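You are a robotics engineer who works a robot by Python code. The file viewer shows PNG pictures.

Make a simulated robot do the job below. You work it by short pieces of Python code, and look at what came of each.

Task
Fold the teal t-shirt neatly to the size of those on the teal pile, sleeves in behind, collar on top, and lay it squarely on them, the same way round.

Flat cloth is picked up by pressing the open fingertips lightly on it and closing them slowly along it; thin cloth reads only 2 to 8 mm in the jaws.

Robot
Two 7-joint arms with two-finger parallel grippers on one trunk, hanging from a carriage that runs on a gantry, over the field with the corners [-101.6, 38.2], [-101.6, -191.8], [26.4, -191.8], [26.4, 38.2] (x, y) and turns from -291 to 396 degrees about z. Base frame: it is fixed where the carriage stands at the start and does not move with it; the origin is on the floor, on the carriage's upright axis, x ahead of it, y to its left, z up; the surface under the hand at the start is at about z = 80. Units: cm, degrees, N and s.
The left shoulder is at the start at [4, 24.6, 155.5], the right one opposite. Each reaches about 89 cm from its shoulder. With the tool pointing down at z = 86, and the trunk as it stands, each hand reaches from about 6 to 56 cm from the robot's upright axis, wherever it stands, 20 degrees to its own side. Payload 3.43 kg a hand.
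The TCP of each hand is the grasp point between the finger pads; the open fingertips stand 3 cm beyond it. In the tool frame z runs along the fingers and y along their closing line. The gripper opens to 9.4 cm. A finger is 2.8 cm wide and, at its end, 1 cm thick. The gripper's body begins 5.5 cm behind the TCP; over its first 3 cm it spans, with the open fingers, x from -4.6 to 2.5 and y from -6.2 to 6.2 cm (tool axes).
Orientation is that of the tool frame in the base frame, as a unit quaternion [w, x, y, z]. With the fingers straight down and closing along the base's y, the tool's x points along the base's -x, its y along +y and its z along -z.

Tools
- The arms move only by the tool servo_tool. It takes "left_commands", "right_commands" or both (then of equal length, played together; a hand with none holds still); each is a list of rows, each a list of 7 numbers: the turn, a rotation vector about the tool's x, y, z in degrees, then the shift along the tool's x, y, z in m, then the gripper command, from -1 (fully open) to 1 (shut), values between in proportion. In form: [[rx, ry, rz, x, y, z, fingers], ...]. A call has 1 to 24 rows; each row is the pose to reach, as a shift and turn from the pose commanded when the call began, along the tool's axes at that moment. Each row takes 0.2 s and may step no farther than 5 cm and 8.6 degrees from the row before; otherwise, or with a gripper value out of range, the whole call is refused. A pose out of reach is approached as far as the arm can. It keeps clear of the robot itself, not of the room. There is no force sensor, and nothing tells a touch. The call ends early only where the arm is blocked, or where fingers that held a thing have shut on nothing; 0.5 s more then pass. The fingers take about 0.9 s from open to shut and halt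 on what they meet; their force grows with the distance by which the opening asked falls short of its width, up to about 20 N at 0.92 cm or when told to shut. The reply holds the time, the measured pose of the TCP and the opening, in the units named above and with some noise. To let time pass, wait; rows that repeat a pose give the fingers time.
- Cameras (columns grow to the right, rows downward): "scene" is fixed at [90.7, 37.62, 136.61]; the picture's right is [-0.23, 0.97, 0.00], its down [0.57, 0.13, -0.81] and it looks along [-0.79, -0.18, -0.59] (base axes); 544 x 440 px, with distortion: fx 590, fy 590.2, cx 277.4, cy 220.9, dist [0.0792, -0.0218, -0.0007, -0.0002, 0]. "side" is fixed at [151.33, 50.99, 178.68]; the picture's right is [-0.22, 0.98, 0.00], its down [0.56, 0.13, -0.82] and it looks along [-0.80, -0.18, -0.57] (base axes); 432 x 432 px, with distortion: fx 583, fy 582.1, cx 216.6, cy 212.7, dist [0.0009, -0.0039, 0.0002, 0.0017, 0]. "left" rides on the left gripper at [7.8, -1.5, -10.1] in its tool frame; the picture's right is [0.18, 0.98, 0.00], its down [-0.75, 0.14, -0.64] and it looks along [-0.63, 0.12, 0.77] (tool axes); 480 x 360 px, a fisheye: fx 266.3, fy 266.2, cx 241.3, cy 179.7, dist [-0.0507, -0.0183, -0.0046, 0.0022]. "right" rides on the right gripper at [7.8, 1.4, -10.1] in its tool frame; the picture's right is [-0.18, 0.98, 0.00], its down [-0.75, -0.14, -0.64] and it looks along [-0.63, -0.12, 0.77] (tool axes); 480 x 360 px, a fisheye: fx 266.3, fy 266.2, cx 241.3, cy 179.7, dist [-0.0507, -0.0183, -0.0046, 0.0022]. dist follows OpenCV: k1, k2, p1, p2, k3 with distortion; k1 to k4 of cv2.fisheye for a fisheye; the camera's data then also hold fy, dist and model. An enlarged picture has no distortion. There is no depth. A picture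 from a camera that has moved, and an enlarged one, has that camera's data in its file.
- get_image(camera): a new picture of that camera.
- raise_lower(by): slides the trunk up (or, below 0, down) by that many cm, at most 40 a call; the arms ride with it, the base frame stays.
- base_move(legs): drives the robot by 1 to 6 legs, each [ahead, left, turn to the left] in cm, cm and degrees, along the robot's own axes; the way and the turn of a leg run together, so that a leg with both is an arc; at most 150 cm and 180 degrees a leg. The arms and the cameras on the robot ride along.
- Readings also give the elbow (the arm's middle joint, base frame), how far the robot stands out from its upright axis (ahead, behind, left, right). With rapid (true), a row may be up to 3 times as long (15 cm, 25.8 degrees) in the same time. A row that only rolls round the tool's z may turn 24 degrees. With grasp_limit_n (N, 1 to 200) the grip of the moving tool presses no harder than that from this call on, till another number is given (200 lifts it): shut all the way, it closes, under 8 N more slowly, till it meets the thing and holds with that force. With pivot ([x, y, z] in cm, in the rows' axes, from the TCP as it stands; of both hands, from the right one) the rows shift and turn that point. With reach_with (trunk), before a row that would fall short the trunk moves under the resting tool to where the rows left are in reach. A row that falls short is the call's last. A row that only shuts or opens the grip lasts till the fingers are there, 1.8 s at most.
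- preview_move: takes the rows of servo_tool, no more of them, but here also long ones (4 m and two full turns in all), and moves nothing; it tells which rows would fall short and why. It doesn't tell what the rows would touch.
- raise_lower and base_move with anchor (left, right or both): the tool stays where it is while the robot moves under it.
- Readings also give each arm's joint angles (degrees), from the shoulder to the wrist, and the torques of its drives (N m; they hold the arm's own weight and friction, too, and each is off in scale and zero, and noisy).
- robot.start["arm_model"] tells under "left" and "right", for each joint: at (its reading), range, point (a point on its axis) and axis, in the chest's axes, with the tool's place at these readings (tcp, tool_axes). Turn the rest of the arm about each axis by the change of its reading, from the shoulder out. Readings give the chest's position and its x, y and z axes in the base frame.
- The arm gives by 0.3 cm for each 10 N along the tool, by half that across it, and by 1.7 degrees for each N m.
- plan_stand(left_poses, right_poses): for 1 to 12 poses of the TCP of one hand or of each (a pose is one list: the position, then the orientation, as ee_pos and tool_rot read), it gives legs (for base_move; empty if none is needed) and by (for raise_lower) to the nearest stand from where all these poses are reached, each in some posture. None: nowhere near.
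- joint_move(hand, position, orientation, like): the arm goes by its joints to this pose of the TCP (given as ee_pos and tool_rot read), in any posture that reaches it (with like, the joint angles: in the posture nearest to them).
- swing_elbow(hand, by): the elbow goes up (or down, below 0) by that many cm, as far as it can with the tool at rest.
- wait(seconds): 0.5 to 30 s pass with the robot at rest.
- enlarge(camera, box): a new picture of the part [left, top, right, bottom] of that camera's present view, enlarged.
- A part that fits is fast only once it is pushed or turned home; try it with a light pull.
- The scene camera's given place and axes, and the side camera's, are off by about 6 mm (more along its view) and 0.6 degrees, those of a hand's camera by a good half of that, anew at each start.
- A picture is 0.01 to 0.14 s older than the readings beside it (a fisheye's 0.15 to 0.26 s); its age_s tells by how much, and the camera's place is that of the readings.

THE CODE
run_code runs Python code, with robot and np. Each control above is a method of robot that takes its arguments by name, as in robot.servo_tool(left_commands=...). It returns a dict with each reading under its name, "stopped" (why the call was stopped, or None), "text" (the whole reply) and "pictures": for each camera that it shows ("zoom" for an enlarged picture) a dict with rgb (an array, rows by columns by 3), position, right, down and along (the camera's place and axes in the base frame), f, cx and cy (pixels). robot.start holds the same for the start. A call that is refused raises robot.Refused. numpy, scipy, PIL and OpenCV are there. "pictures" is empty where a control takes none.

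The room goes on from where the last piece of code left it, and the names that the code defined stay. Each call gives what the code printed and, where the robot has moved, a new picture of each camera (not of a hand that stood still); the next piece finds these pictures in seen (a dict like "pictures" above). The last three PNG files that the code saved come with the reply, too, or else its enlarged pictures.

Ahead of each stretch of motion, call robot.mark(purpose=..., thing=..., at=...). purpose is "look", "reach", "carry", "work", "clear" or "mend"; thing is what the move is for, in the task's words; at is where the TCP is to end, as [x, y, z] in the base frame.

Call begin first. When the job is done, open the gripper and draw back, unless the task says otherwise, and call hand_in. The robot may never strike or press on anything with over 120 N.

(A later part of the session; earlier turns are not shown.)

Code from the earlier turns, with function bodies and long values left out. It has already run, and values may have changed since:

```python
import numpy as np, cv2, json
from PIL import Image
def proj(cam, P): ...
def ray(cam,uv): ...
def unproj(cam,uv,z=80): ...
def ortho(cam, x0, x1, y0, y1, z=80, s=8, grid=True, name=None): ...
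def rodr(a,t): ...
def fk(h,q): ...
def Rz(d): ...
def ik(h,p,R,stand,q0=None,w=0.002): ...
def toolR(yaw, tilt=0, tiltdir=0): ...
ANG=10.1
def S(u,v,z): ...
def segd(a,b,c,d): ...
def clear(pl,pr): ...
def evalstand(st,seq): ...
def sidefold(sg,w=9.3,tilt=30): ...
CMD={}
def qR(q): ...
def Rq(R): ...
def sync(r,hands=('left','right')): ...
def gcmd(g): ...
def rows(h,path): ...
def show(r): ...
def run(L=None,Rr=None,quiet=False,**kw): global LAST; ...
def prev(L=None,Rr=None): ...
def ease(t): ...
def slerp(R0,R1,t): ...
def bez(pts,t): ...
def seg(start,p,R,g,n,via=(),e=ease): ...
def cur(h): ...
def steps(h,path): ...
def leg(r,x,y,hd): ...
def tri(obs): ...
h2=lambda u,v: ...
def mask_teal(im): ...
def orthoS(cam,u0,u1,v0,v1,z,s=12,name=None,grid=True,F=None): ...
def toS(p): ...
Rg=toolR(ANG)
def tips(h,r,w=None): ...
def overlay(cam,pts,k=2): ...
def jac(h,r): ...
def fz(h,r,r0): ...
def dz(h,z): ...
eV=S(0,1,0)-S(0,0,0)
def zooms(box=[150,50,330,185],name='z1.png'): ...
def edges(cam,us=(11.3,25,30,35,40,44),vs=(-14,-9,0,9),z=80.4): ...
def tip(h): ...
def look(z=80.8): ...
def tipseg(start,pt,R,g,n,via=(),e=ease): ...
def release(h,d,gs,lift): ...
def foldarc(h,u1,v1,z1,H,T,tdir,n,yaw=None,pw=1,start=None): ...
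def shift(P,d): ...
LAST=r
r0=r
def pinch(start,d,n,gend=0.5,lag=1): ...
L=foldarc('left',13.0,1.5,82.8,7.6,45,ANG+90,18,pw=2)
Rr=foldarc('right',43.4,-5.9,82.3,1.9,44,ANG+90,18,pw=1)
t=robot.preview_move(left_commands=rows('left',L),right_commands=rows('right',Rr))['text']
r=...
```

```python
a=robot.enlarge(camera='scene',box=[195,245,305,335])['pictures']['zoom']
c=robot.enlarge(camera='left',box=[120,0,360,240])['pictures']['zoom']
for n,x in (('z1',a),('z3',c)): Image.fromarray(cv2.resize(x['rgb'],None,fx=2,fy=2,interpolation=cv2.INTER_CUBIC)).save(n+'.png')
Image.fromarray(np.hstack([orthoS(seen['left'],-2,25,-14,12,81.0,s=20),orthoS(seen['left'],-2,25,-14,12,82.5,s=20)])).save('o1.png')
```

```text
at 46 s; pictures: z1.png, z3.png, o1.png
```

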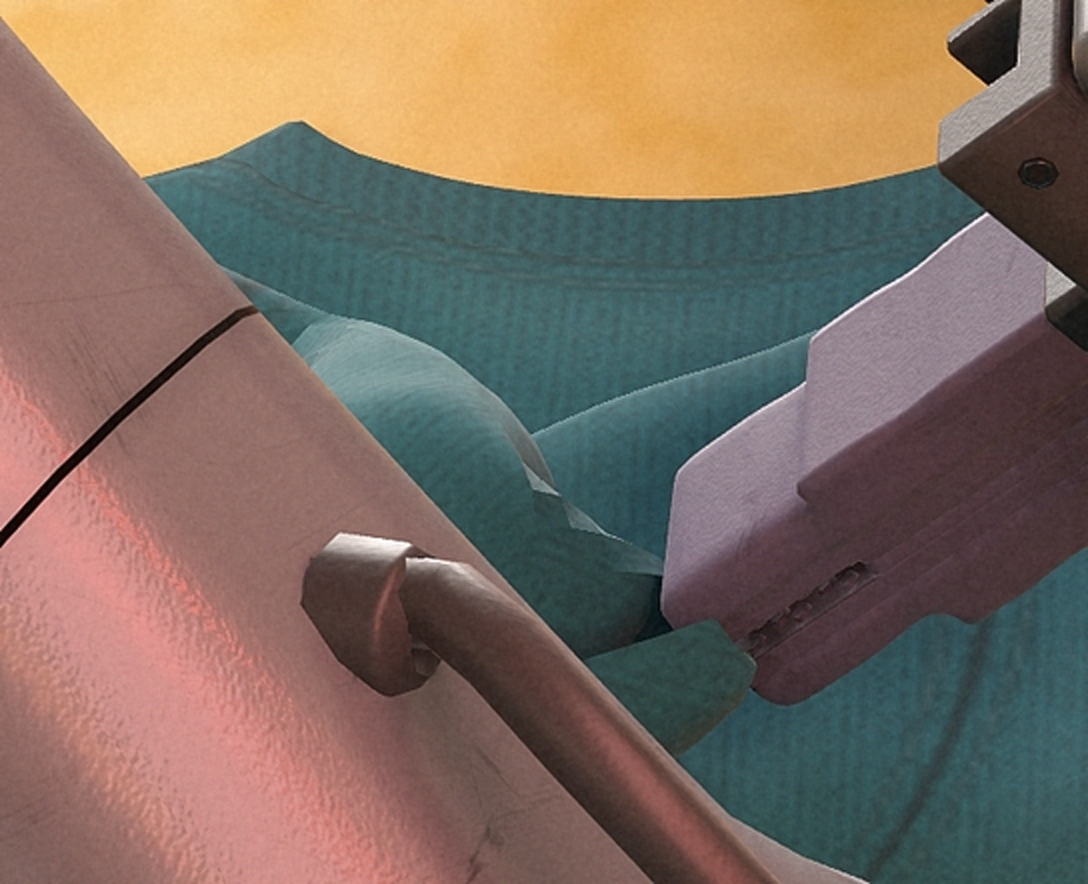

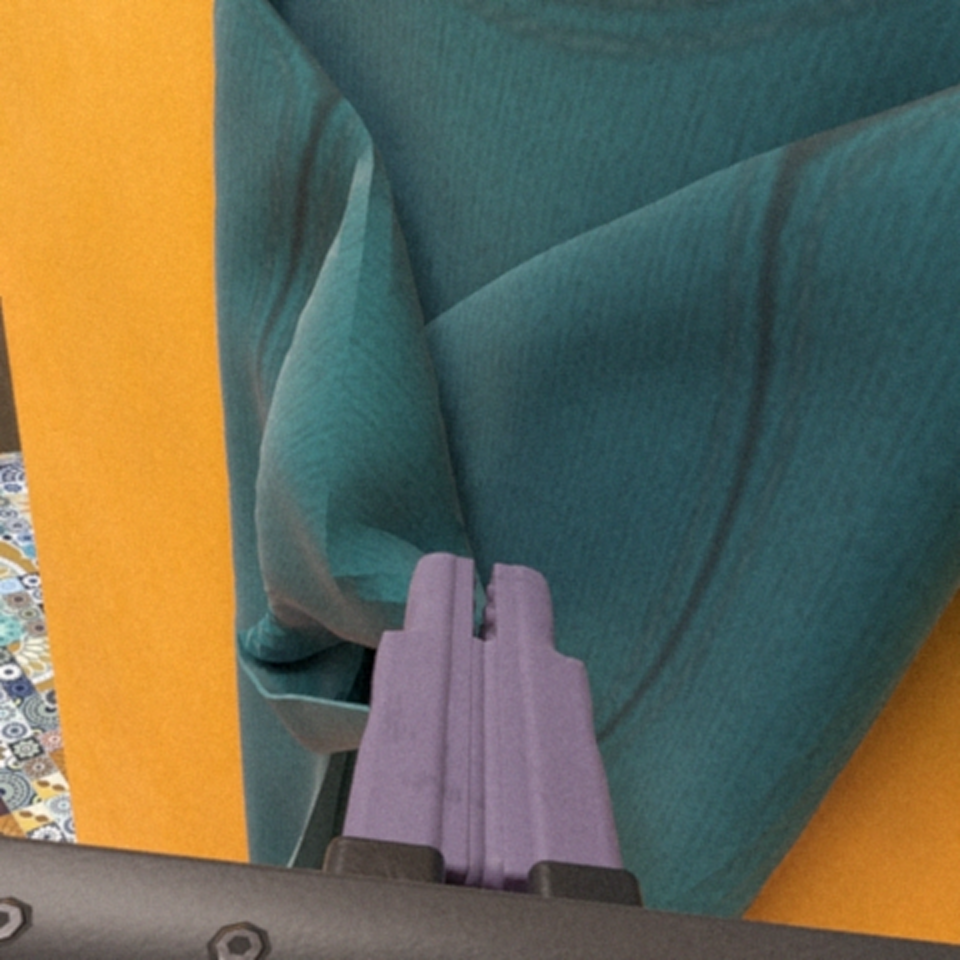

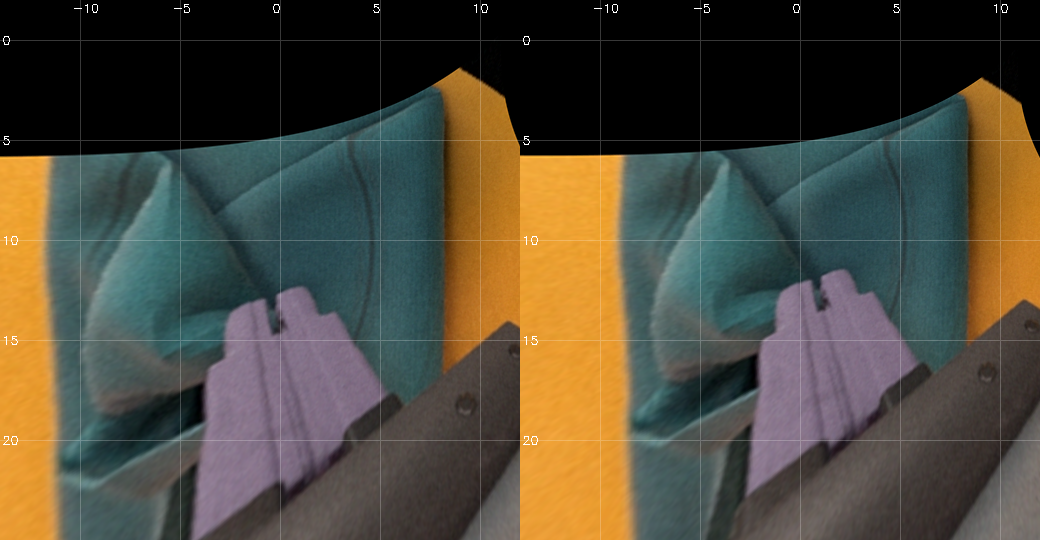

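```python
def release2(start,d,gs,lift):
    p,R,g=start; n=len(gs)
    return [(p+np.array(d)*(i+1)/n+np.array([0,0,lift*(i+1)/n]),R,gs[i]) for i in range(n)]
L=tipseg(cur('left'),S(13.0,2.9,82.8),CMD['left'][1],0,3); Rr=[cur('right')]*3
L+=release2(L[-1],0.4*eV,[1.5,2.5,3.2,3.2],0.6); Rr+=release2(Rr[-1],0*eV,[1.3,2.2,2.8,2.8],0.45)
L+=tipseg(L[-1],S(13.0,4.5,86.5),toolR(ANG,15,ANG+90),5.0,8,via=[S(13,6.5,84)])
Rr+=tipseg(Rr[-1],S(43.4,1.0,85.5),toolR(ANG,15,ANG+90),3.1,8,via=[S(43.4,-1.0,83)])
print(steps('left',L),steps('right',Rr))
t=robot.preview_move(left_commands=rows('left',L),right_commands=rows('right',Rr))['text']; print(t)
if 'every row' in t:
    robot.mark(purpose='work',thing='teal t-shirt, lay the right flap down',at=[float(x) for x in L[2][0]])
    r=run(L[:3],None,quiet=True)
    robot.mark(purpose='clear',thing='teal t-shirt, right side flap',at=[float(x) for x in L[-1][0]])
    r=run(L[3:],Rr[3:]); look(); zooms(box=[120,0,360,180],name='z2.png')
```

```text
(np.float64(0.76), np.float64(4.63)) (np.float64(1.06), np.float64(4.47))
every row is in reach
left [37.8, 28.33, 89.38] err [ 0.04  0.08 -0.02] [-0.4  0.1 -0.3] w 5.06 q [59.5, 17.2, -100.6, 82.3, -64.0, -10.9, 96.8] tq [18.05, -1.71, 6.54, 2.97, -0.02, 0.21, -0.11] elb [10.7, 37.8, 126.5]
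right [68.25, 30.22, 88.25] err [-0.05  0.09 -0.15] [-0.3 -0.2 -0. ] w 3.1 q [24.7, 3.0, -2.7, 57.9, -43.8, -97.1, 99.6] tq [17.02, -0.2, 0.22, 7.74, 0.01, -0.14, 0.03] elb [58.3, 2.8, 114.5]
t 50.5 stopped None base [25.89, -4.87, 64.7] chest [25.6, -4.97, 143.91]
at 50 s; pictures: scene, right, left, side, z1.png, o1.png, z2.png
```

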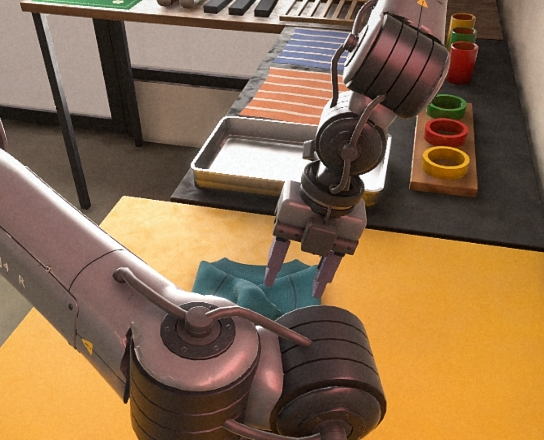

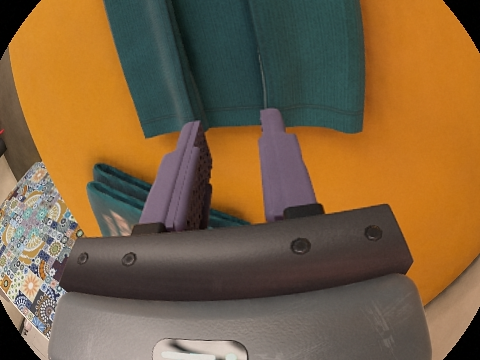

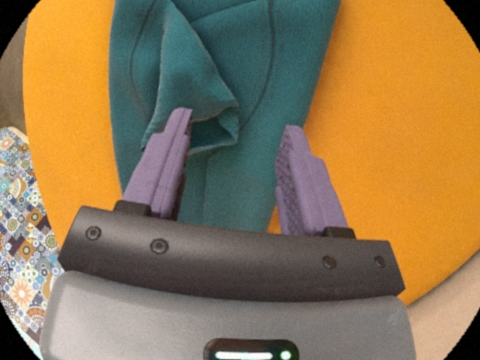

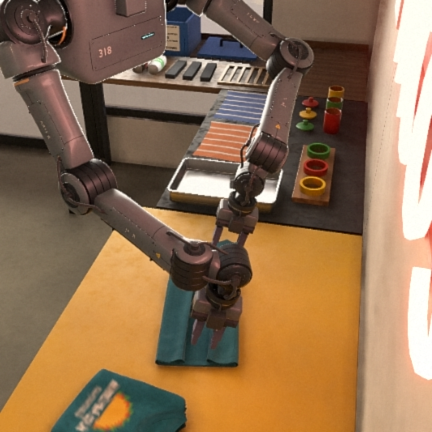

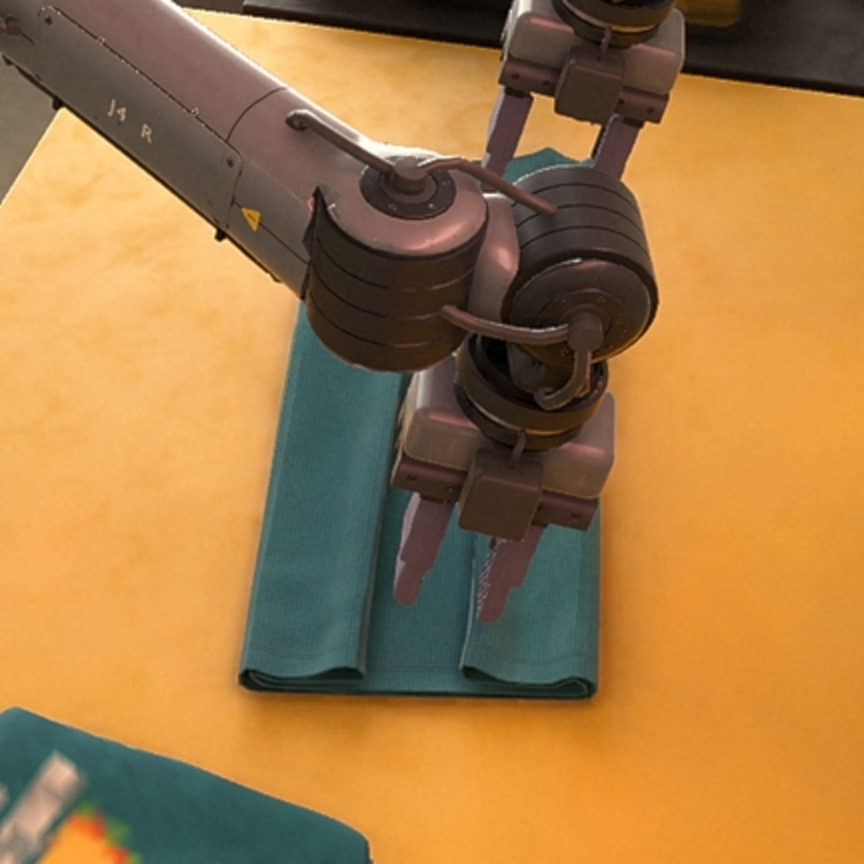

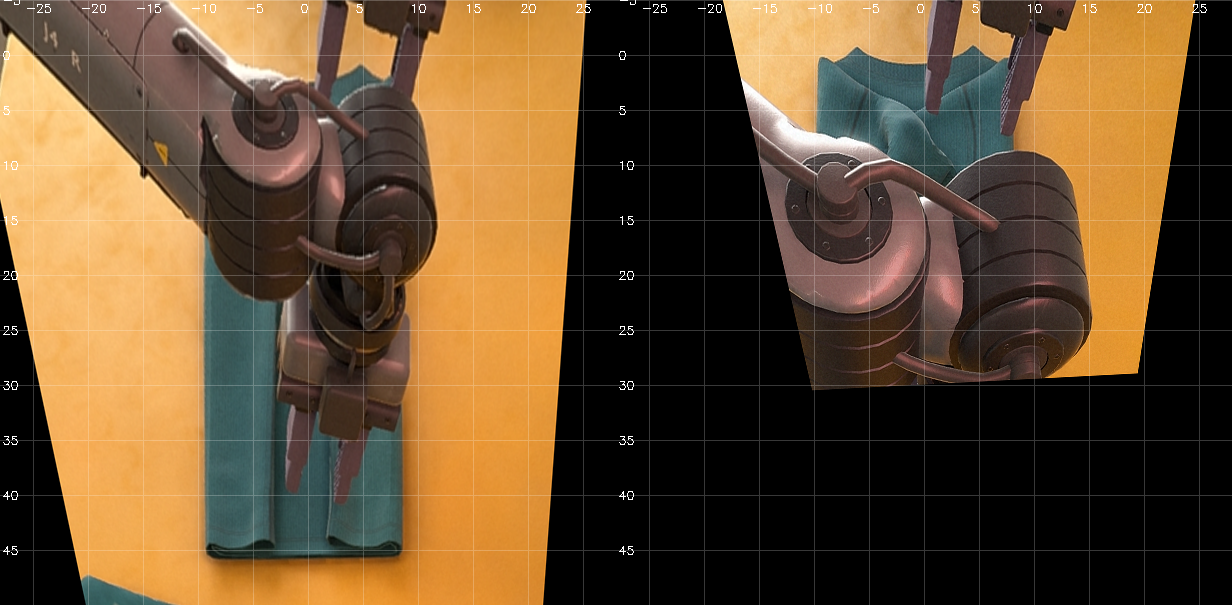

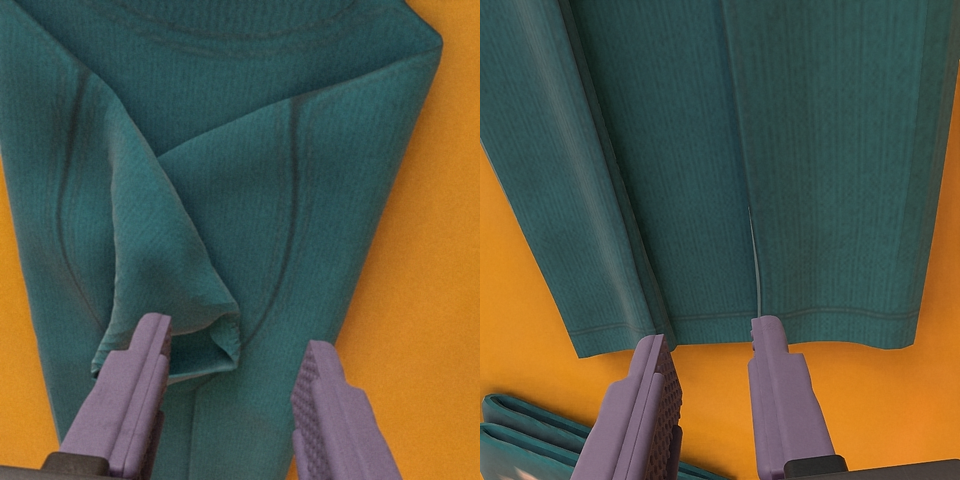

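```python
c=robot.enlarge(camera='left',box=[110,0,290,180])['pictures']['zoom']
Image.fromarray(cv2.resize(c['rgb'],None,fx=2,fy=2,interpolation=cv2.INTER_CUBIC)).save('z3.png')
Image.fromarray(np.hstack([orthoS(seen['left'],-2,28,-14,12,81.0,s=20),orthoS(seen['left'],-2,28,-14,12,82.5,s=20)])).save('o1.png')
a=robot.enlarge(camera='scene',box=[185,245,325,335])['pictures']['zoom']
Image.fromarray(cv2.resize(a['rgb'],None,fx=2,fy=2,interpolation=cv2.INTER_CUBIC)).save('z1.png')
```

```text
at 50 s; pictures: z3.png, o1.png, z1.png
```

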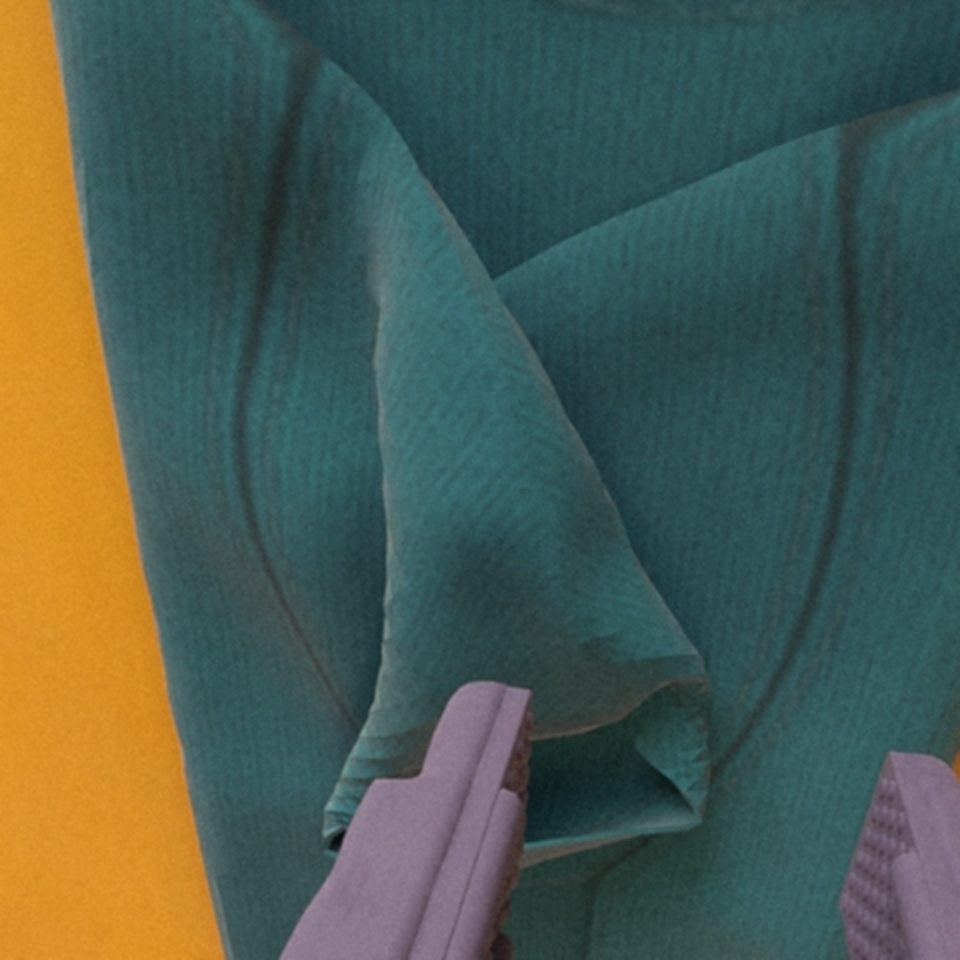

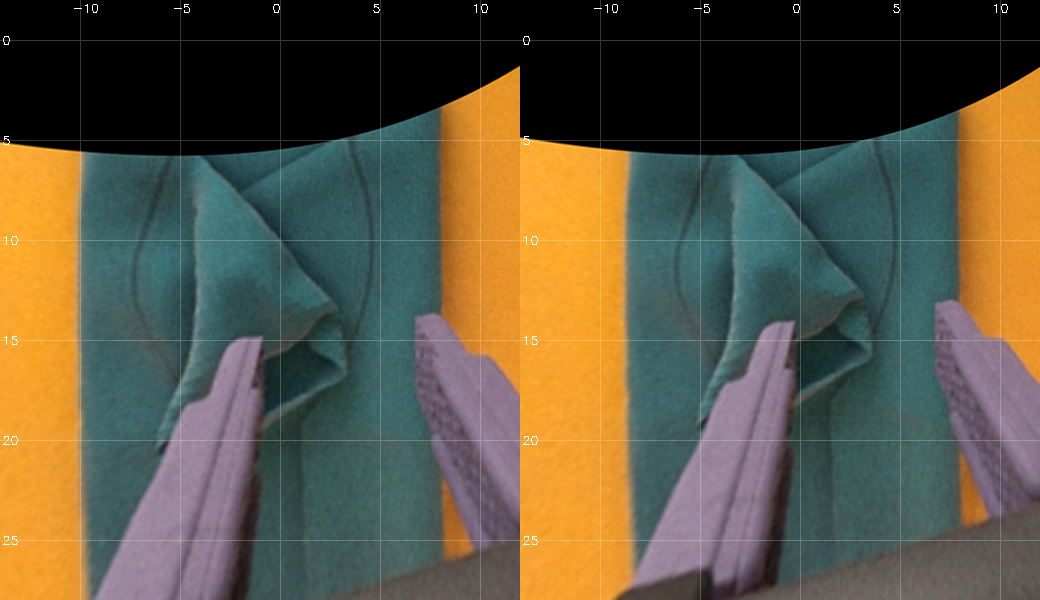

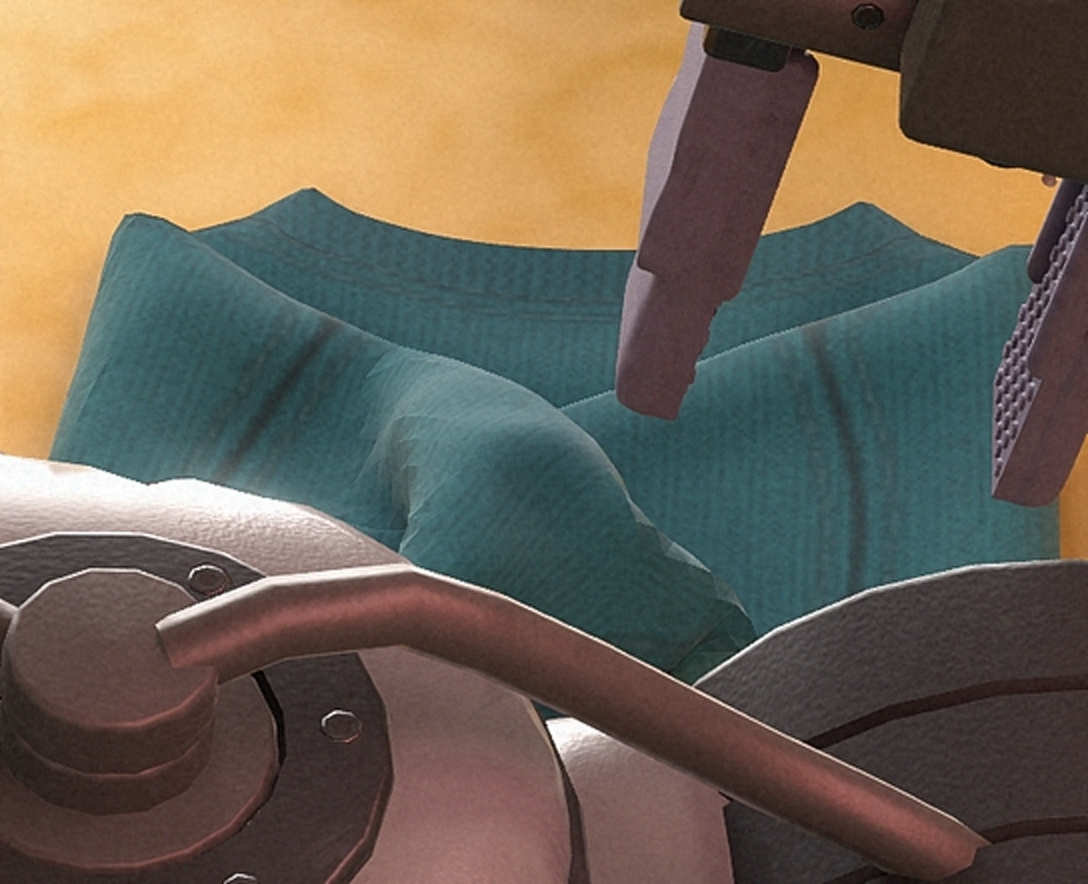

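```python
Rs=toolR(ANG,12,ANG-90)
L=tipseg(cur('left'),S(17.0,-2.7,82.25),Rs,8.0,9,via=[S(16,-1,88),S(17,-2.9,86)])
L+=tipseg(L[-1],S(13.2,10.0,82.6),Rs,8.0,11,via=[S(16,3,82.5)])
L+=tipseg(L[-1],S(14.5,10.0,88),toolR(ANG,5,ANG-90),6.5,4,via=[S(13.0,11.0,85)])
print(steps('left',L))
t=robot.preview_move(left_commands=rows('left',L))['text']; print(t)
if 'every row' in t:
    robot.mark(purpose='mend',thing='teal t-shirt, smooth the bunched right sleeve',at=[float(x) for x in L[-1][0]])
    r=run(L,None); look()
    c=robot.enlarge(camera='left',box=[60,0,300,200])['pictures']['zoom']
    Image.fromarray(cv2.resize(c['rgb'],None,fx=2,fy=2,interpolation=cv2.INTER_CUBIC)).save('z3.png')
```

```text
(np.float64(1.77), np.float64(3.74))
every row is in reach
left [38.58, 32.93, 90.95] err [ 0.13  0.02 -0.04] [-0.3  0.  -0.2] w 6.46 q [65.4, 12.8, -106.5, 84.9, -67.2, -26.5, 106.7] tq [18.15, -1.45, 7.02, 2.37, 0.02, -0.2, -0.13] elb [13.8, 38.5, 129.1]
right [68.37, 30.17, 88.35] err [ 0.07  0.04 -0.05] [-0.3 -0.2 -0. ] w 3.1 q [24.7, 2.9, -2.5, 58.0, -43.9, -97.3, 99.5] tq [16.57, 0.12, 0.6, 7.87, -0.05, -0.15, 0.02] elb [58.3, 2.8, 114.5]
t 55.6 stopped None base [25.89, -4.87, 64.7] chest [25.63, -4.98, 143.91]
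at 56 s; pictures: scene, left, side, z1.png, o1.png, z3.png
```

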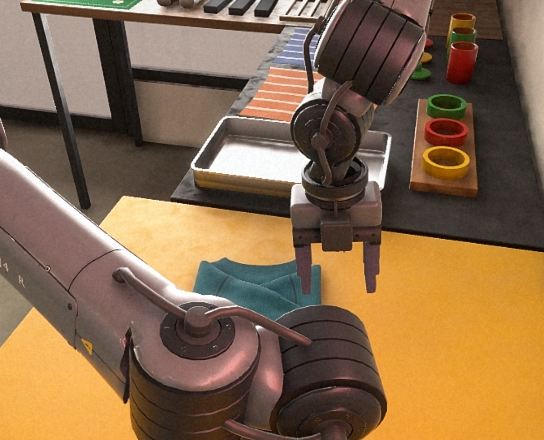

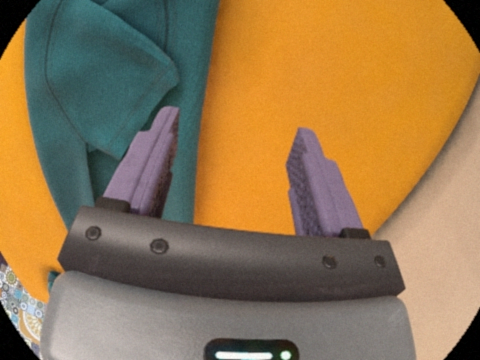

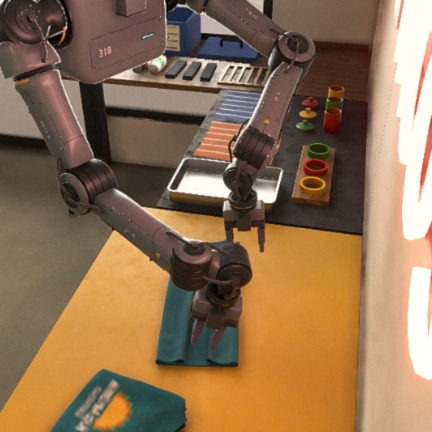

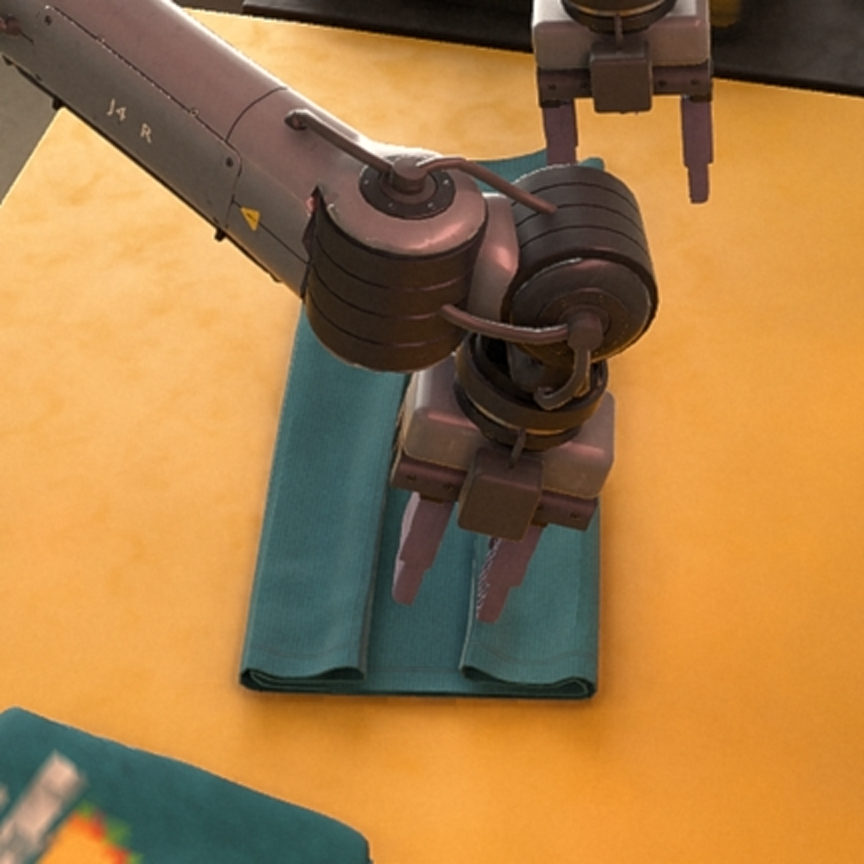

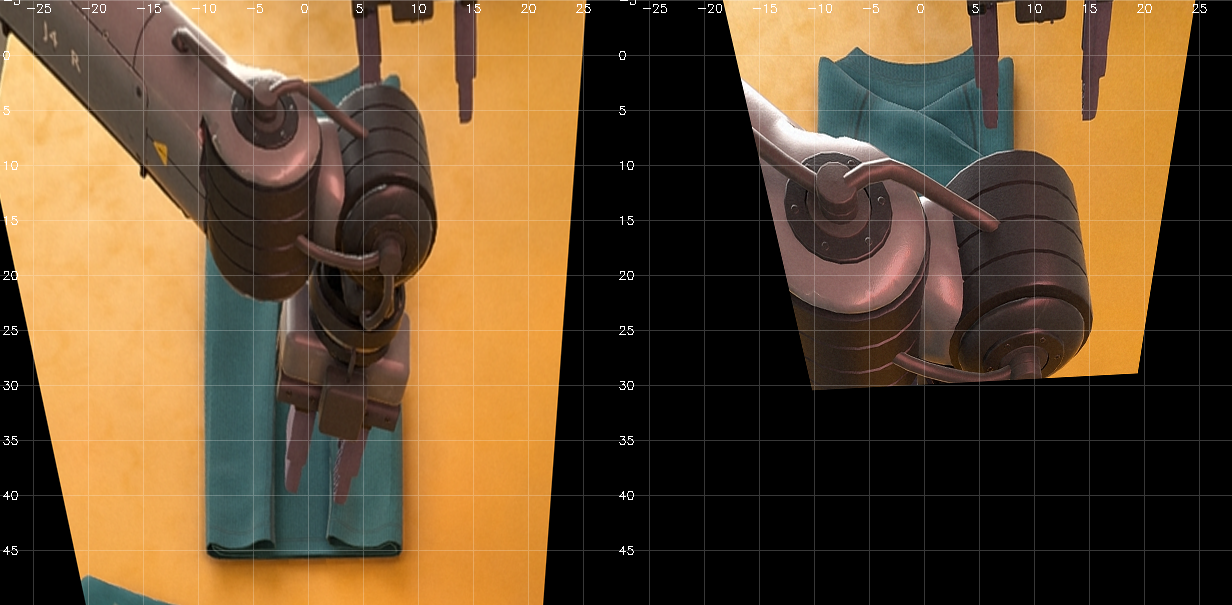

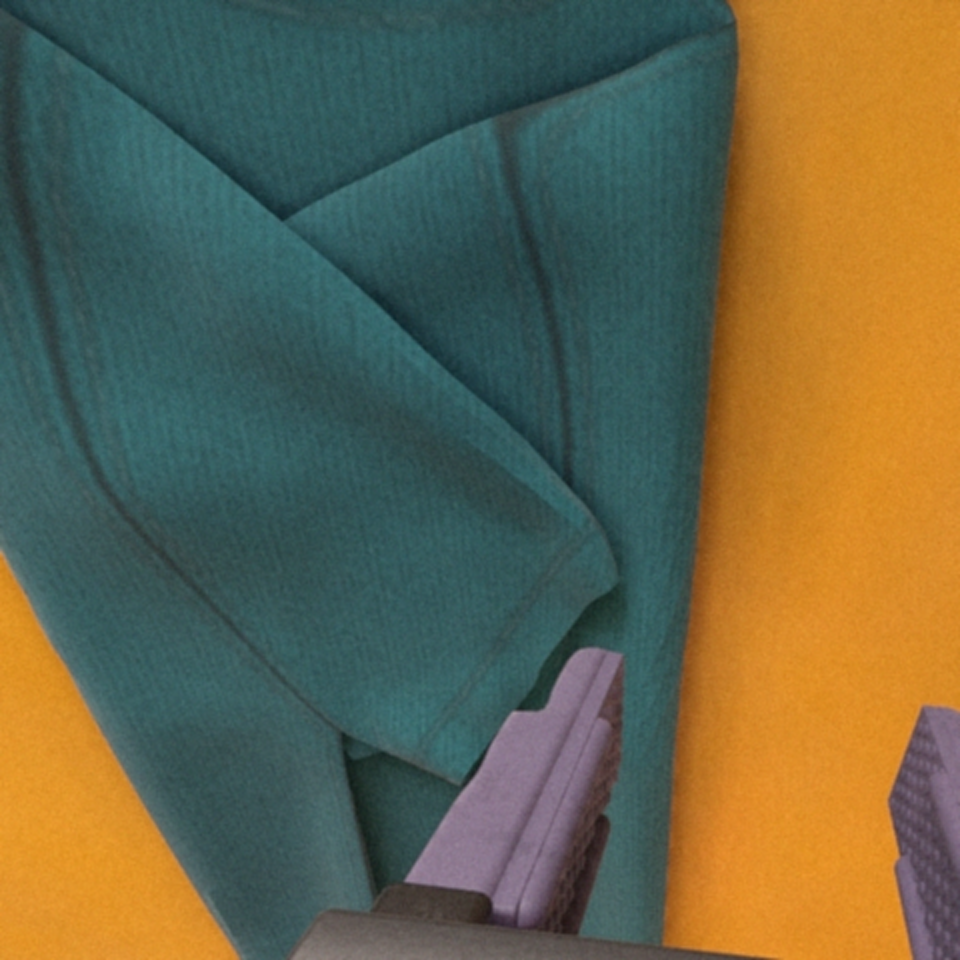

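```python
O=S(0.4,-0.42,0)[:2]
def stand_now(r=None):
    r=LAST if r is None else r
    c=r['chest position']; ax=r['chest axes'][0]
    return (c[0],c[1],np.degrees(np.arctan2(ax[1],ax[0])),c[2])
def emu(P,st):
    s0=stand_now(); Rm=Rz(s0[2]-st[2]); a=np.array([st[0],st[1],st[3]]); b=np.array([s0[0],s0[1],s0[3]])
    return [(Rm@(p-a)+b,Rm@R,g) for p,R,g in P]
YAW={'left':-90,'right':90}; SG={'left':1,'right':-1}
def tp(h,u,z,T,g=0,v=7.0):
    # tip centre at u, top leaning T toward +u
    R=toolR(ANG+YAW[h],T,ANG); return (S(u,SG[h]*v,z)-3*R[:,2],R,g)
keys=[(43.4,86,6),(43.4,80.3,6),(42,80.3,14),(38,88,5),(23,96,-15),(10,91,-35),(4.5,83,-48),(0,84,-30),(2.5,80.6,-9),(5,80.6,-22),(8,89,-15),(16,98,-8),(22,103,0)]
for st in [(12,17,10,140),(14,17,10,140),(16,18,10,143.9),(18,18,10,143.9),(14,17,10,136)]:
    print(st)
    prev(emu([tp('left',*k) for k in keys],st),emu([tp('right',*k) for k in keys],st))
```

```text
(12, 17, 10, 140)
left hand would fall short: row 2, 3, 6, 7, 8, 9 (row 2: joint 3 at its end (1 is at the shoulder); short by 5.2 cm and 0.0 degrees; another posture of the arm reaches the last pose; with reach_with the robot looks for a place from which the rows are in reach)
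right hand would fall short: row 2, 3, 13 (row 2: the arm is stretched; short by 0.7 cm and 0.0 degrees; another posture of the arm reaches the last pose; with reach_with the robot looks for a place from which the rows are in reach)
(14, 17, 10, 140)
left hand would fall short: row 2, 3, 6, 7, 8, 9 (row 2: joint 3 at its end (1 is at the shoulder); short by 1.4 cm and 0.0 degrees; another posture of the arm reaches the last pose; with reach_with the robot looks for a place from which the rows are in reach)
right hand would fall short: row 13 (row 13: joint 6 at its end (1 is at the shoulder); short by 5.9 cm and 7.0 degrees; another posture of the arm reaches the last pose; with reach_with the robot looks for a place from which the rows are in reach)
(16, 18, 10, 143.9)
left hand would fall short: row 2, 3, 6, 7, 8, 9 (row 2: joint 3 at its end (1 is at the shoulder); short by 2.0 cm and 0.0 degrees; another posture of the arm reaches the last pose; with reach_with the robot looks for a place from which the rows are in reach)
right hand would fall short: row 3, 13 (row 3: the arm is stretched; short by 0.4 cm and 4.0 degrees; another posture of the arm reaches the last pose; with reach_with the robot looks for a place from which the rows are in reach)
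(18, 18, 10, 143.9)
left hand would fall short: row 3, 6, 7, 8, 9 (row 3: joint 3 at its end (1 is at the shoulder); short by 0.6 cm and 6.0 degrees; another posture of the arm reaches the last pose; with reach_with the robot looks for a place from which the rows are in reach)
right hand would fall short: row 13 (row 13: joint 6 at its end (1 is at the shoulder); short by 2.3 cm and 2.0 degrees; another posture of the arm reaches the last pose; with reach_with the robot looks for a place from which the rows are in reach)
(14, 17, 10, 136)
left hand would fall short: row 3, 6, 7, 8, 9 (row 3: joint 3 at its end (1 is at the shoulder); short by 0.3 cm and 3.0 degrees; another posture of the arm reaches the last pose; with reach_with the robot looks for a place from which the rows are in reach)
right hand would fall short: row 12, 13 (row 12: the arm would meet the robot's body; short by 10.6 cm and 7.0 degrees; another posture of the arm reaches the last pose; with reach_with the robot looks for a place from which the rows are in reach)
at 56 s; pictures: scene, side
```

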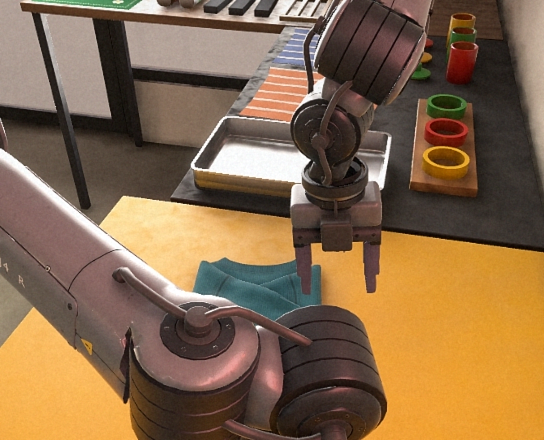

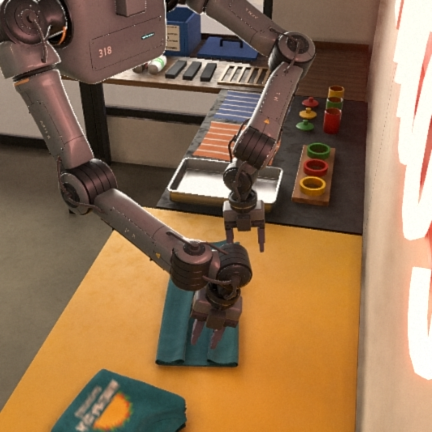

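```python
robot.mark(purpose='reach',thing='teal t-shirt, hem corners (elbow down for the reach)',at=[float(x) for x in CMD['left'][0]])
r=robot.swing_elbow(hand='left',by=-17); LAST=r; show(r); print(r['text'][:200])
for st in [(14,17,10,140),(16,18,10,141),(17,18,10,143.9),(18,18,10,143.9)]:
    print(st)
    prev(emu([tp('left',*k) for k in keys],st),emu([tp('right',*k) for k in keys],st))
```

```text
left [38.49, 32.93, 90.91] err [ 0.04  0.02 -0.08] [-0.3  0.  -0.2] w 6.46 q [44.2, 14.4, -74.5, 80.6, -82.6, -48.1, 92.2] tq [17.39, -3.08, 5.51, 5.26, 0.09, -0.27, -0.04] elb [10.3, 33.2, 120.5]
right [68.33, 30.2, 88.35] err [ 0.03  0.07 -0.05] [-0.3 -0.2 -0. ] w 3.1 q [24.7, 3.0, -2.6, 57.9, -43.9, -97.2, 99.6] tq [16.46, 0.28, 0.5, 7.87, -0.01, -0.19, 0.04] elb [58.3, 2.8, 114.5]
t 57.0 stopped None base [25.89, -4.87, 64.7] chest [25.61, -4.97, 143.95]
time: 57.0
left_ee_pos: [38.49, 32.93, 90.91]
left_tool_rot: [-0.004, -0.086, 0.995, 0.041]
left_gripper_width: 6.46
left_joint angles: [44.2, 14.4, -74.5, 80.6, -82.6, -48.1, 92.2]
left_joint torques
(14, 17, 10, 140)
left hand would fall short: row 2, 3, 6, 7, 8, 9 (row 2: joint 3 at its end (1 is at the shoulder); short by 1.0 cm and 0.0 degrees; another posture of the arm reaches the last pose; with reach_with the robot looks for a place from which the rows are in reach)
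right hand would fall short: row 13 (row 13: joint 6 at its end (1 is at the shoulder); short by 6.0 cm and 7.0 degrees; another posture of the arm reaches the last pose; with reach_with the robot looks for a place from which the rows are in reach)
(16, 18, 10, 141)
left hand would fall short: row 3, 6, 7, 8, 9 (row 3: joint 3 at its end (1 is at the shoulder); short by 0.6 cm and 6.0 degrees; another posture of the arm reaches the last pose; with reach_with the robot looks for a place from which the rows are in reach)
right hand would fall short: row 13 (row 13: joint 6 at its end (1 is at the shoulder); short by 5.0 cm and 6.0 degrees; another posture of the arm reaches the last pose; with reach_with the robot looks for a place from which the rows are in reach)
(17, 18, 10, 143.9)
left hand would fall short: row 2, 3, 4, 5, 6, 7, 8, 9, 10, 11, 12, 13 (row 2: joint 3 at its end (1 is at the shoulder); short by 0.5 cm and 0.0 degrees; another posture of the arm reaches the last pose; with reach_with the robot looks for a place from which the rows are in reach)
right hand would fall short: row 13 (row 13: joint 6 at its end (1 is at the shoulder); short by 2.4 cm and 2.0 degrees; another posture of the arm reaches the last pose; with reach_with the robot looks for a place from which the rows are in reach)
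(18, 18, 10, 143.9)
left hand would fall short: row 5, 13 (row 5: the arm would meet the robot's body; short by 15.6 cm and 18.0 degrees; another posture of the arm reaches the last pose; with reach_with the robot looks for a place from which the rows are in reach)
right hand would fall short: row 13 (row 13: joint 6 at its end (1 is at the shoulder); short by 2.3 cm and 2.0 degrees; another posture of the arm reaches the last pose; with reach_with the robot looks for a place from which the rows are in reach)
at 57 s; pictures: scene, side
```

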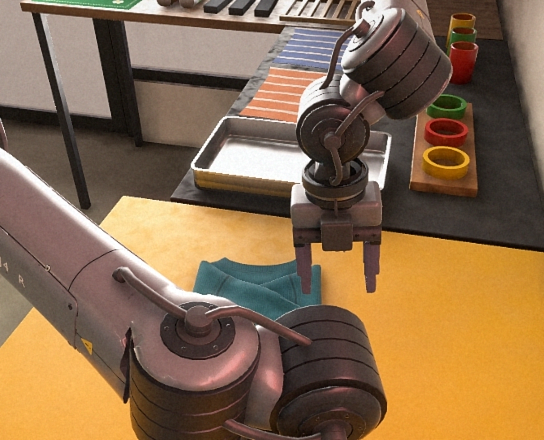

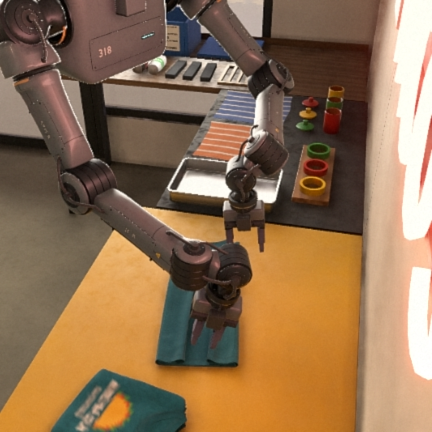

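```python
def mirror(P):
    s0=stand_now(); Rb=Rz(s0[2]); M=Rb@np.diag([1,-1,1])@Rb.T; b=np.array([s0[0],s0[1],s0[3]])
    return [(M@(p-b)+b,M@R@np.diag([1,-1,1]),g) for p,R,g in P]
def prev1(h,P):
    return robot.preview_move(**{h+'_commands':rows(h,P)})['text']
# park the left out of the way in thought only: preview the right arm alone, own and mirrored path
for st in [(18,14,10,143.9),(19,14,15,143.9),(20,14,15,143.9),(18,16,10,143.9)]:
    print(st)
    ql=[10,-3,-15,70,0,-85,-60]; qr=[10,-3,-15,70,0,-85,-60]
    for k in [keys[i] for i in (0,2,4,6,8,9,11,12)]:
        a=tp('left',*k); b=tp('right',*k)
        ql,el,Pl=ik('left',a[0],a[1],st,ql); qr,er,Pr=ik('right',b[0],b[1],st,qr)
        print('  ',k,'L',ql.round(0),round(el,1),Pl[3].round(0),'R',qr.round(0),round(er,1),Pr[3].round(0),round(clear(Pl,Pr),1))
```

```text
(18, 14, 10, 143.9)
   (43.4, 86, 6) L [ 25.  -5.  -9.  58. -22. -90. -58.] 0.0 [ 35.  38. 115.] R [ 32. -11. -17.  45. -25. -84. -45.] 0.0 [ 45.   1. 118.] 14.0
   (42, 80.3, 14) L [ 36.  -6. -10.  30. -24. -80. -56.] 0.0 [ 40.  39. 119.] R [ 45. -18. -10.  11.  -0. -71. -70.] 0.8 [ 49.   5. 124.] 14.2
   (23, 96, -15) L [-15.  18. -29. 126. -14. -92. -42.] 0.0 [ 11.  47. 112.] R [  4.  18. -57. 118.   6. -97. -37.] 0.0 [ 32. -17. 111.] 14.0
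   (4.5, 83, -48) L [-40.  22. -58.  99.  57.  -7. -76.] 0.0 [ -3.  46. 118.] R [-35.   9. -64.  89.  63.  -6. -81.] 0.0 [  8. -15. 115.] 14.0
   (2.5, 80.6, -9) L [-26.  30. -61. 112.  42. -63. -64.] 0.0 [  3.  51. 116.] R [-18.  15. -73. 100.  63. -66. -78.] 0.0 [ 18. -17. 112.] 14.0
   (5, 80.6, -22) L [-23.  31. -69. 108.  55. -49. -69.] 0.0 [  4.  51. 115.] R [-24.  12. -68.  98.  64. -47. -83.] 0.0 [ 14. -16. 113.] 14.0
   (16, 98, -8) L [  -4.   34.  -58.  134.   36. -101.  -61.] 0.0 [ 15.  55. 114.] R [   9.   22.  -71.  125.   29. -106.  -45.] 0.0 [ 34. -18. 112.] 14.0
   (22, 103, 0) L [ -11.    5.  -25.  130.    0. -115.  -65.] 1.6 [ 14.  40. 110.] R [  -3.    2.  -40.  121.    0. -115.  -51.] 1.8 [ 27.  -9. 110.] 14.0
(19, 14, 15, 143.9)
   (43.4, 86, 6) L [ 28.  -7. -13.  54. -25. -88. -55.] 0.0 [ 35.  39. 116.] R [ 24.  -9. -14.  58. -18. -89. -51.] 0.0 [ 44.   1. 115.] 14.0
   (42, 80.3, 14) L [ 39. -10. -13.  24. -14. -77. -65.] 0.0 [ 41.  38. 120.] R [ 36. -10. -12.  29. -22. -79. -48.] 0.0 [ 49.   3. 119.] 14.0
   (23, 96, -15) L [-11.  19. -37. 125.  -5. -92. -49.] 0.0 [ 11.  47. 111.] R [ -2.  19. -49. 121. -12. -97. -22.] 0.0 [ 32. -17. 111.] 14.0
   (4.5, 83, -48) L [-37.  25. -61.  99.  57.  -8. -76.] 0.0 [ -4.  46. 118.] R [  29.    2. -133.   92.  -38. -110.   85.] 0.0 [ 43.  -4. 113.] 14.0
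   (2.5, 80.6, -9) L [-24.  31. -63. 111.  40. -64. -66.] 0.0 [  2.  50. 115.] R [  22.   22. -101.  104.  -43.  -78.   58.] 0.0 [ 43. -15. 113.] 14.0
   (5, 80.6, -22) L [-21.  31. -71. 108.  52. -50. -70.] 0.0 [  3.  51. 115.] R [  32.   15. -119.  102.  -36.  -85.   69.] 0.0 [ 47. -10. 115.] 14.0
   (16, 98, -8) L [  -2.   32.  -60.  133.   34. -102.  -63.] 0.0 [ 13.  54. 114.] R [  85.    1. -123.  125.  -70.  -29.  127.] 0.0 [ 61.   2. 139.] 14.0
   (22, 103, 0) L [  -9.    5.  -29.  128.    0. -115.  -66.] 1.7 [ 13.  40. 110.] R [  96.   11. -119.  122.  -63.   -9.  112.] 0.0 [ 63.  -4. 146.] 14.1
(20, 14, 15, 143.9)
   (43.4, 86, 6) L [ 25.  -7. -13.  58. -23. -90. -57.] 0.0 [ 35.  38. 115.] R [ 22.  -9. -14.  61. -15. -90. -53.] 0.0 [ 44.   1. 114.] 14.0
   (42, 80.3, 14) L [ 36.  -9. -14.  29. -23. -79. -57.] 0.0 [ 41.  39. 119.] R [ 34.  -9. -13.  33. -27. -80. -43.] 0.0 [ 49.   3. 118.] 14.0
   (23, 96, -15) L [-13.  19. -34. 126. -14. -92. -42.] 0.0 [ 10.  47. 112.] R [ -3.  19. -49. 122. -16. -98. -18.] 0.0 [ 33. -17. 111.] 14.0
   (4.5, 83, -48) L [-39.  25. -61.  99.  57.  -7. -76.] 0.0 [ -4.  45. 118.] R [  28.    2. -133.   91.  -39. -111.   86.] 0.0 [ 43.  -4. 113.] 14.0
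   (2.5, 80.6, -9) L [-25.  32. -64. 112.  41. -63. -66.] 0.0 [  3.  51. 116.] R [  21.   21. -102.  104.  -43.  -78.   59.] 0.0 [ 44. -15. 113.] 14.0
   (5, 80.6, -22) L [-22.  32. -71. 108.  53. -49. -70.] 0.0 [  3.  51. 115.] R [  32.   14. -119.  101.  -37.  -85.   70.] 0.0 [ 47. -10. 115.] 14.0
   (16, 98, -8) L [  -2.   33.  -62.  134.   34. -101.  -61.] 0.0 [ 14.  55. 114.] R [  85.   -0. -123.  126.  -70.  -29.  130.] 0.0 [ 62.   3. 139.] 14.0
   (22, 103, 0) L [ -11.    6.  -29.  130.    0. -115.  -65.] 1.6 [ 13.  40. 110.] R [  96.   10. -119.  123.  -63.  -10.  114.] 0.0 [ 64.  -3. 146.] 14.1
(18, 16, 10, 143.9)
   (43.4, 86, 6) L [ 25.  -6. -11.  58. -21. -90. -56.] 0.0 [ 35.  40. 115.] R [ 30. -10. -16.  50. -24. -86. -47.] 0.0 [ 44.   2. 116.] 14.0
   (42, 80.3, 14) L [ 37.  -7. -11.  29. -22. -79. -55.] 0.0 [ 41.  40. 119.] R [ 44. -16. -11.  14.  -3. -73. -69.] 0.1 [ 49.   6. 123.] 14.0
   (23, 96, -15) L [-11.  19. -35. 125. -13. -93. -38.] 0.0 [ 12.  50. 111.] R [  1.  20. -54. 120.   4. -96. -38.] 0.0 [ 30. -16. 111.] 14.0
   (4.5, 83, -48) L [-40.  19. -59.  97.  59.  -6. -77.] 0.0 [ -3.  46. 118.] R [-36.  11. -63.  91.  62.  -6. -80.] 0.0 [  8. -15. 116.] 14.0
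   (2.5, 80.6, -9) L [-24.  27. -64. 110.  48. -64. -69.] 0.0 [  4.  52. 115.] R [-20.  17. -70. 103.  60. -65. -78.] 0.0 [ 17. -17. 112.] 14.0
   (5, 80.6, -22) L [-24.  27. -68. 106.  57. -49. -73.] 0.0 [  4.  51. 115.] R [-25.  15. -68. 100.  62. -47. -81.] 0.0 [ 15. -16. 113.] 14.0
   (16, 98, -8) L [  -0.   32.  -62.  133.   33. -102.  -56.] 0.0 [ 16.  57. 114.] R [   7.   25.  -70.  127.   29. -105.  -47.] 0.0 [ 33. -18. 112.] 14.0
   (22, 103, 0) L [ -10.    6.  -28.  129.    0. -115.  -61.] 1.6 [ 14.  42. 110.] R [  -5.    4.  -37.  123.    0. -115.  -53.] 1.8 [ 26.  -8. 110.] 14.1
at 57 s; pictures: none, as the robot has not moved
```

```python
robot.mark(purpose='reach',thing='teal t-shirt, hem corners',at=[float(x) for x in S(43.4,7,92)])
lg=leg(LAST,19,16,12); print(lg)
r=robot.base_move(legs=[lg]); LAST=r; sync(r); show(r); print(r['stands out'])
a,b=look()
st=stand_now()
pL=tp('left',43.2,88,6); 
qt,e,Pl=ik('left',pL[0],pL[1],st,[25,-5,-9,58,-10,-90,-68]); print(qt.round(0),e)
q0=np.array(r['left_joint angles'])
for f in np.linspace(0,1,9):
    t,Rt,pts=fk('left',q0+(qt-q0)*f); W=lambda p:Rz(st[2])@p+np.array([st[0],st[1],st[3]])
    print(round(f,2),W(t+3*Rt[:,2]).round(1),W(pts[3]).round(0),round(float(np.degrees(np.arccos(-Rt[2,2])))))
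```

```text
[7.818397781687748, 21.38798669175189, -52.7]
left [56.65, 28.58, 90.9] err [0. 0. 0.] [0. 0. 0.] w 6.46 q [44.3, 14.4, -74.6, 80.7, -82.6, -48.1, 92.3] tq [16.76, -1.93, 5.88, 5.18, 0.08, -0.31, -0.09] elb [39.8, 51.2, 120.5]
right [72.58, 3.23, 88.33] err [0. 0. 0.] [0. 0. 0.] w 3.1 q [24.7, 3.0, -2.6, 57.9, -43.9, -97.2, 99.6] tq [16.76, 0.45, 0.35, 7.75, 0.02, -0.17, 0.08] elb [44.7, -5.4, 114.5]
t 59.9 stopped None base [18.69, 16.01, 11.9] chest [18.73, 15.85, 143.94]
[60.0, 9.0, 38.0, 32.0]
[ 24.  -8. -12.  63. -18. -93. -60.] 0.002710935706988647
0.0 [56.9 28.7 88. ] [ 40.  51. 120.] 5
0.12 [62.3 25.4 89.8] [ 40.  50. 120.] 10
0.25 [67.1 24.  91.8] [ 39.  48. 119.] 16
0.38 [71.  24.4 93.5] [ 39.  46. 118.] 20
0.5 [73.5 26.1 94.3] [ 38.  45. 117.] 20
0.62 [74.6 28.6 94. ] [ 37.  43. 116.] 18
0.75 [73.9 31.3 92.7] [ 36.  42. 116.] 12
0.88 [71.5 33.6 90.6] [ 35.  40. 115.] 5
1.0 [67.7 34.9 88. ] [ 34.  39. 115.] 6
at 60 s; pictures: scene, right, left, side, z1.png, o1.png
```

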